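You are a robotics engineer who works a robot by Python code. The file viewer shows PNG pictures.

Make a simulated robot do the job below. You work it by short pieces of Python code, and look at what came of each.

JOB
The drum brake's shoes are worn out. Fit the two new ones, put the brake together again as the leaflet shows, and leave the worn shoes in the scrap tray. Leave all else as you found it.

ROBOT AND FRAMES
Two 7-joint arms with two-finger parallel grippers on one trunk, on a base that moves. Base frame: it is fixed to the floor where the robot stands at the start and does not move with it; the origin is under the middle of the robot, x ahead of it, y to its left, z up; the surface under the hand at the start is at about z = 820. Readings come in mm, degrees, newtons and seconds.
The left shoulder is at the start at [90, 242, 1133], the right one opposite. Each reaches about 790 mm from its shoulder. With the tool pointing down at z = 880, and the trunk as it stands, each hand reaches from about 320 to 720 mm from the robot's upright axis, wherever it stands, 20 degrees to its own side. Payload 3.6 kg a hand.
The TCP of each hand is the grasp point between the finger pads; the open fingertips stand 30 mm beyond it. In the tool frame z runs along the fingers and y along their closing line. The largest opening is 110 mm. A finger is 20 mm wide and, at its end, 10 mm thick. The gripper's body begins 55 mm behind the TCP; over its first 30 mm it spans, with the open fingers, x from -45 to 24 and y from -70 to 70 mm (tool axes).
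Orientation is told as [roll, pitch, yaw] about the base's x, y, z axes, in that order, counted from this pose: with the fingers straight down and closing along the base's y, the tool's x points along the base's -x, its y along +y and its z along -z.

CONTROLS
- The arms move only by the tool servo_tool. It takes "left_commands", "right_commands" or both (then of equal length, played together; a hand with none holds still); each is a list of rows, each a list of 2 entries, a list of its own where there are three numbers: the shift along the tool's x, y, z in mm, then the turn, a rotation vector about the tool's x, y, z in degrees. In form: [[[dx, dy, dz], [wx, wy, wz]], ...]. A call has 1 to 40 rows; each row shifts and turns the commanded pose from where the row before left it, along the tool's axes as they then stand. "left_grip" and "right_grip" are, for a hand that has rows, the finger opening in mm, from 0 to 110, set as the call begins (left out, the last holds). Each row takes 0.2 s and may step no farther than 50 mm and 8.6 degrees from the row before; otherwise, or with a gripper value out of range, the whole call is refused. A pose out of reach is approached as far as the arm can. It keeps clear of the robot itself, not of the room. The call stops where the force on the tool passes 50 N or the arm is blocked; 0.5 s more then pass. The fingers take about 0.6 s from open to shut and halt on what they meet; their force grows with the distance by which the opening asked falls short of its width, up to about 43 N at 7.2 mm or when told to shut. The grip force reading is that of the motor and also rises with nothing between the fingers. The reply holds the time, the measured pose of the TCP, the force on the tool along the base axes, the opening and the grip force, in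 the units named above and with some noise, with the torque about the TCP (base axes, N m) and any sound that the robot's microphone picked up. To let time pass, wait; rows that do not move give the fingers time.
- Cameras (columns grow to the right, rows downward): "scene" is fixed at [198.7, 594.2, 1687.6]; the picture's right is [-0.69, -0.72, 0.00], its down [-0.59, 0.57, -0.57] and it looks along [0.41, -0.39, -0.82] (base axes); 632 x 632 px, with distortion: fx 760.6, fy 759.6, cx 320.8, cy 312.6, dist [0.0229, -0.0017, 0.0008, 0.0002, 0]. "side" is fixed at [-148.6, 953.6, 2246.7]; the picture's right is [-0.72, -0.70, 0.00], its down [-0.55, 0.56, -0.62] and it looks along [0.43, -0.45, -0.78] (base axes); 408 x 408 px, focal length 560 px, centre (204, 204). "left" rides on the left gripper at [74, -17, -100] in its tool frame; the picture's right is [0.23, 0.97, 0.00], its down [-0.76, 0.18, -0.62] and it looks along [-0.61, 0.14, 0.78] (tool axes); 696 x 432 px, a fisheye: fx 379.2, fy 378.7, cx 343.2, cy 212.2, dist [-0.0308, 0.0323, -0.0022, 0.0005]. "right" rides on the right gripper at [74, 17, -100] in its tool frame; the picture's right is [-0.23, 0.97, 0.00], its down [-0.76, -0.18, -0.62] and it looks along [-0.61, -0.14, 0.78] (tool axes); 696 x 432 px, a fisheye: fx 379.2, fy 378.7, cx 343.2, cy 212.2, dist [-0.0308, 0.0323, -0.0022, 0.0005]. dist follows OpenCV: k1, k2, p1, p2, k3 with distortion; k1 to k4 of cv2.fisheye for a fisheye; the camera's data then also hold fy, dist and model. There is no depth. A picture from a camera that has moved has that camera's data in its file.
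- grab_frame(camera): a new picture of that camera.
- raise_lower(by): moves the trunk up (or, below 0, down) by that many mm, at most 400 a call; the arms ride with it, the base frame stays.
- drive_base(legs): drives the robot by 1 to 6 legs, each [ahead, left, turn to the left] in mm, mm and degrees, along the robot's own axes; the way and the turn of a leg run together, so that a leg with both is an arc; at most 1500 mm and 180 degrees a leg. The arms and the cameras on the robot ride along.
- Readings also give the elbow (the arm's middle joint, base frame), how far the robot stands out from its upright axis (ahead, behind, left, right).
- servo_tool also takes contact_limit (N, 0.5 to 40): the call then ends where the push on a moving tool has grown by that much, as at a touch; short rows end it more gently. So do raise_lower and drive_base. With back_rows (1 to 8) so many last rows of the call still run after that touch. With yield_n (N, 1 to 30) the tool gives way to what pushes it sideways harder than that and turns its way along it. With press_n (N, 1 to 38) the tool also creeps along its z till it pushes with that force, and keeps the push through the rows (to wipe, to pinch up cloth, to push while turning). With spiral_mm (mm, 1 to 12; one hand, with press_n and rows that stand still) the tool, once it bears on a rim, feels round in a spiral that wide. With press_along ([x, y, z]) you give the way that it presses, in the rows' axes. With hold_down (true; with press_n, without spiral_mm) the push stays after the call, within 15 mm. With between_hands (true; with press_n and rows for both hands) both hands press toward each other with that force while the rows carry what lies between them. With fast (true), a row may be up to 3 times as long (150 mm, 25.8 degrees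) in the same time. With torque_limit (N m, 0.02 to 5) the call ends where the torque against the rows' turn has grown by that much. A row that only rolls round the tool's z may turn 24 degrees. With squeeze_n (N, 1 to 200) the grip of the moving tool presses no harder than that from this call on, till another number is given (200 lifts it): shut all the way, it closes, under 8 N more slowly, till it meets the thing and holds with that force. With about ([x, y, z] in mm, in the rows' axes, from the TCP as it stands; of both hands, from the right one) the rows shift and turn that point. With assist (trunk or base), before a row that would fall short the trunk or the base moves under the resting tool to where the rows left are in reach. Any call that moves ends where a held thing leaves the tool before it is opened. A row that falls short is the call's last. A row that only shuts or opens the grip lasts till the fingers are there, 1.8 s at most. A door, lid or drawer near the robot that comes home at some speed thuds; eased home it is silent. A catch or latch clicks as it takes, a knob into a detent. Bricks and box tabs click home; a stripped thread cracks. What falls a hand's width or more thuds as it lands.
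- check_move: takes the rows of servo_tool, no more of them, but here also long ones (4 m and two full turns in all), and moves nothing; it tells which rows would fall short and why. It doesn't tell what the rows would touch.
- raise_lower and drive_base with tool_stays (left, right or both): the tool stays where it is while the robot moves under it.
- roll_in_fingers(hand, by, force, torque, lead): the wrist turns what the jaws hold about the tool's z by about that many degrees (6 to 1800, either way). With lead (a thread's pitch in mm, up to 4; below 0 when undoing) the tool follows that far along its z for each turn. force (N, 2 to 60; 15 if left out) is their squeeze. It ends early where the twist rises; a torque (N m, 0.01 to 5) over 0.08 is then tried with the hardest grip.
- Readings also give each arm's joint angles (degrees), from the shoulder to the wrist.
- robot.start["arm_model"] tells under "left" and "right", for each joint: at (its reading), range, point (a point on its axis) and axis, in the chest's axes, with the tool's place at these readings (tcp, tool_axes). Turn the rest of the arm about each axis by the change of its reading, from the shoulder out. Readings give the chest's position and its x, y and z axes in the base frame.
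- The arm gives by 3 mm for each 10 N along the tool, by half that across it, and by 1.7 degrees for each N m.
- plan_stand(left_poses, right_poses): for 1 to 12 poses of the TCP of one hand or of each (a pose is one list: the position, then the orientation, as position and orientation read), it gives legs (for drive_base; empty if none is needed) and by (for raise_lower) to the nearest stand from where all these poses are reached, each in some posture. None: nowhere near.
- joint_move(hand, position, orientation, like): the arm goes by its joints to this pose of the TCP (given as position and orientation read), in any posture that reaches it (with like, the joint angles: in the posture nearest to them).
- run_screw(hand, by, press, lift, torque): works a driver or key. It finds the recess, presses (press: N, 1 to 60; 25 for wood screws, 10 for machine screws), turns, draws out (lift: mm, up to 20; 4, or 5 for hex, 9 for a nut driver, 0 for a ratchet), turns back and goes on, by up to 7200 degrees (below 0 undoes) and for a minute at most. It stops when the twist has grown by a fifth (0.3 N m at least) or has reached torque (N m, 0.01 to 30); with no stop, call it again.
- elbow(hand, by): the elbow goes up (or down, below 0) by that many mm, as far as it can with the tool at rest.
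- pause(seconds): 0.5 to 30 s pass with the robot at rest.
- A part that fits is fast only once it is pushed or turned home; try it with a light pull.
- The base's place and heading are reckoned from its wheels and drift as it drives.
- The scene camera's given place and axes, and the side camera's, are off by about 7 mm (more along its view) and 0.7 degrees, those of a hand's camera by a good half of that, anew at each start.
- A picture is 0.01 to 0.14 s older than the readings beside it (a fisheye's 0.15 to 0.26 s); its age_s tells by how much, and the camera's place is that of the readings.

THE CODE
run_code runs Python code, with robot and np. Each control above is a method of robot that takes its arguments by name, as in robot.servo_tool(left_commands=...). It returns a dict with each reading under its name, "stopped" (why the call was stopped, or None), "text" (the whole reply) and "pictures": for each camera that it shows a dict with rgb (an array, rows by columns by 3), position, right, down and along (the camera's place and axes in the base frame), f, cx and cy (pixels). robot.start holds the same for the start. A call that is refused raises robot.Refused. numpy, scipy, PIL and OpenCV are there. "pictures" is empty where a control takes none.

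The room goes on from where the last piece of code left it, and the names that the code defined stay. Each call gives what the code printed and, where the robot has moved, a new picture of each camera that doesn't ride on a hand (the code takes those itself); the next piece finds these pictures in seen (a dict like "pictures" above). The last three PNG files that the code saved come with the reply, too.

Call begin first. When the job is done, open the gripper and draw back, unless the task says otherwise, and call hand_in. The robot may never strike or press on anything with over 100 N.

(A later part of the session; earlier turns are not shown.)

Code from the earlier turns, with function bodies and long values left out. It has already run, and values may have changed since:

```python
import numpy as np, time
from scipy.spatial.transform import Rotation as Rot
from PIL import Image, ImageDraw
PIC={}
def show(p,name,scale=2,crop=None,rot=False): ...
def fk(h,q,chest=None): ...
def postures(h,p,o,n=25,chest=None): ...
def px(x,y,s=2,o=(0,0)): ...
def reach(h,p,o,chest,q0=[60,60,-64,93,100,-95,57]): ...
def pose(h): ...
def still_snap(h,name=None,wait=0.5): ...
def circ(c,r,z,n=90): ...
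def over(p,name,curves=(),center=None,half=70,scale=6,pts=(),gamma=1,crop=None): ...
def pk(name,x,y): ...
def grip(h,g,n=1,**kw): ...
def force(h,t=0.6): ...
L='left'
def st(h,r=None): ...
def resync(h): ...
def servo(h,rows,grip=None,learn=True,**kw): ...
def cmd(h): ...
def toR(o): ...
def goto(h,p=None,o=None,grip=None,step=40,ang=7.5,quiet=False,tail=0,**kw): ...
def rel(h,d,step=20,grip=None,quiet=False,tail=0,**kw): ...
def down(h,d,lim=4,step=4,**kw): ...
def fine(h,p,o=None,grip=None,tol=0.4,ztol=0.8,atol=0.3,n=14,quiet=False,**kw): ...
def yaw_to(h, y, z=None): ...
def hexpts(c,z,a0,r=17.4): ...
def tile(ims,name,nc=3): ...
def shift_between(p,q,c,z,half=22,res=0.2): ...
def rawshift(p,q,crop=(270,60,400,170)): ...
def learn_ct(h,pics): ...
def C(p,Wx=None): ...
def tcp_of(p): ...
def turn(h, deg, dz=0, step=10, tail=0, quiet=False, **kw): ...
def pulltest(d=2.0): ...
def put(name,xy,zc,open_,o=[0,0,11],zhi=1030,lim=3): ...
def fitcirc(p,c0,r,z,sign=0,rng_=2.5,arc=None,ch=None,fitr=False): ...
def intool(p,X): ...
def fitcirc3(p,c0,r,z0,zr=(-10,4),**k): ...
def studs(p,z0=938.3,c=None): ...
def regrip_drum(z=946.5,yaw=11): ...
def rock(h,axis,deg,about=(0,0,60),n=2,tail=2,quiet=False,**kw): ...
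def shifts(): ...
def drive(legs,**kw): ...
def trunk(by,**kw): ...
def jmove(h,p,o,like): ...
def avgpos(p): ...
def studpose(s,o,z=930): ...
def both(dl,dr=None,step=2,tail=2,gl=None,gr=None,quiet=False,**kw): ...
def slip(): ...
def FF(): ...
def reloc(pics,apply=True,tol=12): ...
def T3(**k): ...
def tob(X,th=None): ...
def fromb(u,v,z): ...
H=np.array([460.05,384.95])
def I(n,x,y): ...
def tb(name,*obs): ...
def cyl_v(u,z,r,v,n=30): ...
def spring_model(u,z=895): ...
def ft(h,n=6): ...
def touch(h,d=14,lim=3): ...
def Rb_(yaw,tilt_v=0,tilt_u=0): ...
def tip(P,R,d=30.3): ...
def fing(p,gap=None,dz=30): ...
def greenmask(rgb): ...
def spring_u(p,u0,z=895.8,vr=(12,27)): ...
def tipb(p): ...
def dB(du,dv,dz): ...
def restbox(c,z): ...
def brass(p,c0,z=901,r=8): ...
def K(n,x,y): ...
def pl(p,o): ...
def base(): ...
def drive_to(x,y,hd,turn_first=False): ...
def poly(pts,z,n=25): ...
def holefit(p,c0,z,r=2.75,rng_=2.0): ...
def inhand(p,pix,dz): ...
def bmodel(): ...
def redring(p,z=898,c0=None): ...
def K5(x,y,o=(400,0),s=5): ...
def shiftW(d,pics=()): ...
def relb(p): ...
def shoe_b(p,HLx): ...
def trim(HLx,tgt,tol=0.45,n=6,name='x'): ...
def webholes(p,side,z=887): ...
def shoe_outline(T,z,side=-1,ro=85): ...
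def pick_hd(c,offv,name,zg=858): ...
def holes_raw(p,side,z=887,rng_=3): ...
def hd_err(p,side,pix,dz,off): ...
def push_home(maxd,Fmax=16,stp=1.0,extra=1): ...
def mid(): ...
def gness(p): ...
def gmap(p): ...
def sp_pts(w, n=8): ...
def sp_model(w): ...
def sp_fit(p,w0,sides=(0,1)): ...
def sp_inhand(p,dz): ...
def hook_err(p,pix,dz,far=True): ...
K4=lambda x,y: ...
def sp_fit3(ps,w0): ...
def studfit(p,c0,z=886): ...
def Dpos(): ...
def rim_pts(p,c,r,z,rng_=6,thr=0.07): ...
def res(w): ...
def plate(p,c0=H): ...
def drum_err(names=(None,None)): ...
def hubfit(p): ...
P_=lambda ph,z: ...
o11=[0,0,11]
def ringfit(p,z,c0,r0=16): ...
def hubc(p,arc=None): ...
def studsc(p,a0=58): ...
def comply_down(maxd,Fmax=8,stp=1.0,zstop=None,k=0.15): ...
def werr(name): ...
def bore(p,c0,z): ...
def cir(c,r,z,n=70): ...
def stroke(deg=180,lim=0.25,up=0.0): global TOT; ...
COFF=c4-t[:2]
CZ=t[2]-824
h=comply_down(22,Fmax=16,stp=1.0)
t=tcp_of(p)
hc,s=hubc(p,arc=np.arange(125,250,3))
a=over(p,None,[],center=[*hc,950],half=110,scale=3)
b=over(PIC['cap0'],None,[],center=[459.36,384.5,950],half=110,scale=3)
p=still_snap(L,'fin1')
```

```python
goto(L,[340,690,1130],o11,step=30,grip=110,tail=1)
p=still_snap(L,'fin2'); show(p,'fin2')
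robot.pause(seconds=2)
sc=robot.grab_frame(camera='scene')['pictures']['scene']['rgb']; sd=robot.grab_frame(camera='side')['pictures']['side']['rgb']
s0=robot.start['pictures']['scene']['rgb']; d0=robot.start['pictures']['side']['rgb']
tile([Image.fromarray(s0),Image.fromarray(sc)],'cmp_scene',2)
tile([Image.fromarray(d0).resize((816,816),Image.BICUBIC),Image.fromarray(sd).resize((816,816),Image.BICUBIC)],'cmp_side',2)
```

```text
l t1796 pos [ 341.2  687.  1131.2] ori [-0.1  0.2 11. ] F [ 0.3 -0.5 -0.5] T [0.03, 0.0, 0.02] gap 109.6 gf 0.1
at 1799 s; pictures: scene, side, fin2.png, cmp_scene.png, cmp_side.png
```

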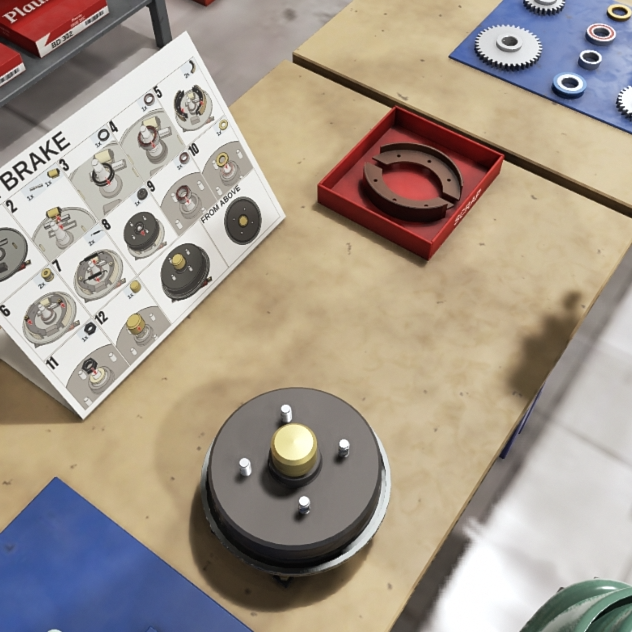

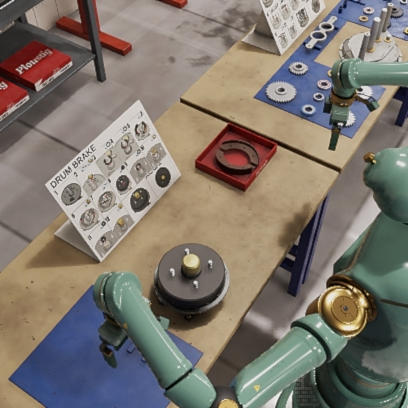

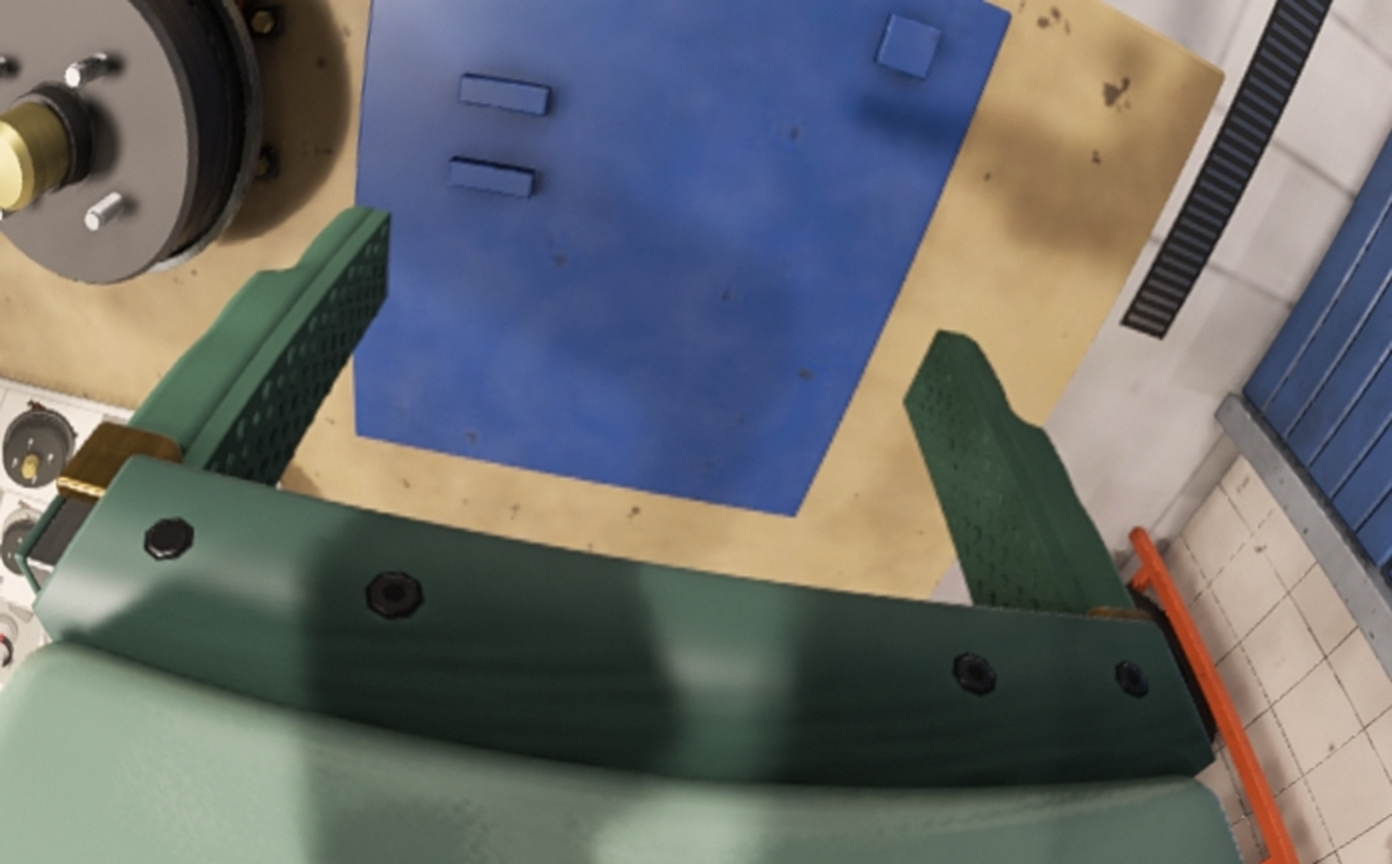

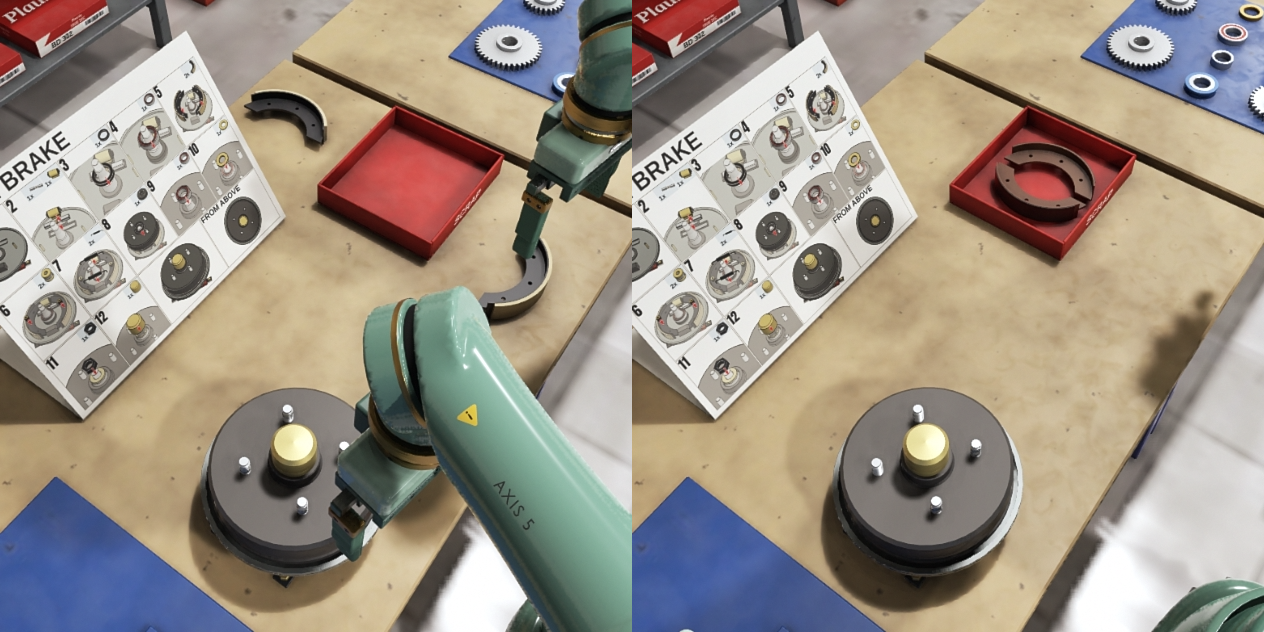

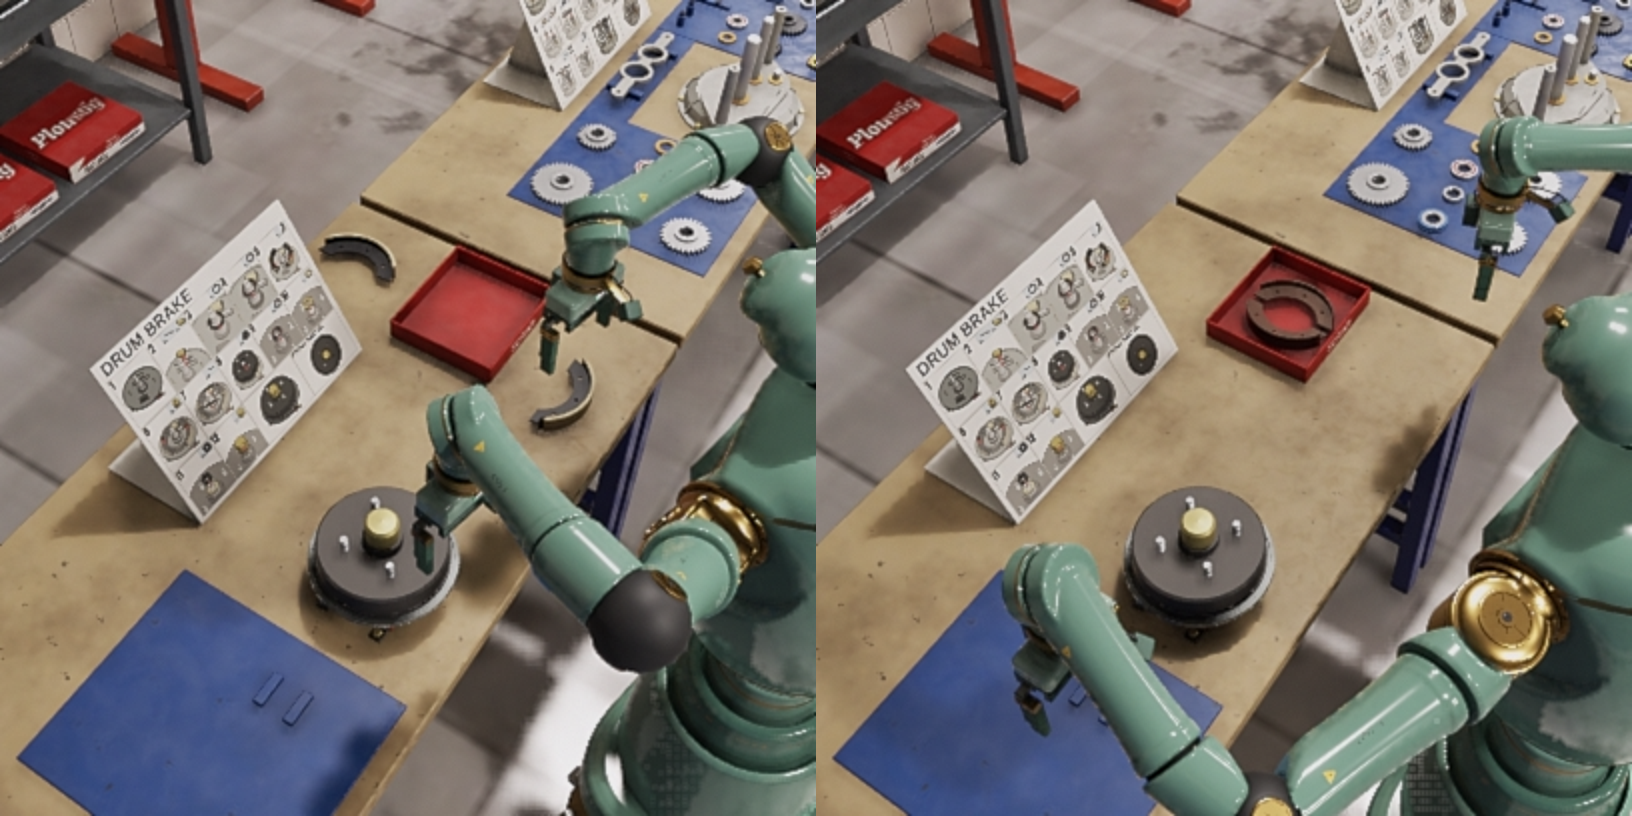

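Request:
hand_in()

```text
Handed in.
```

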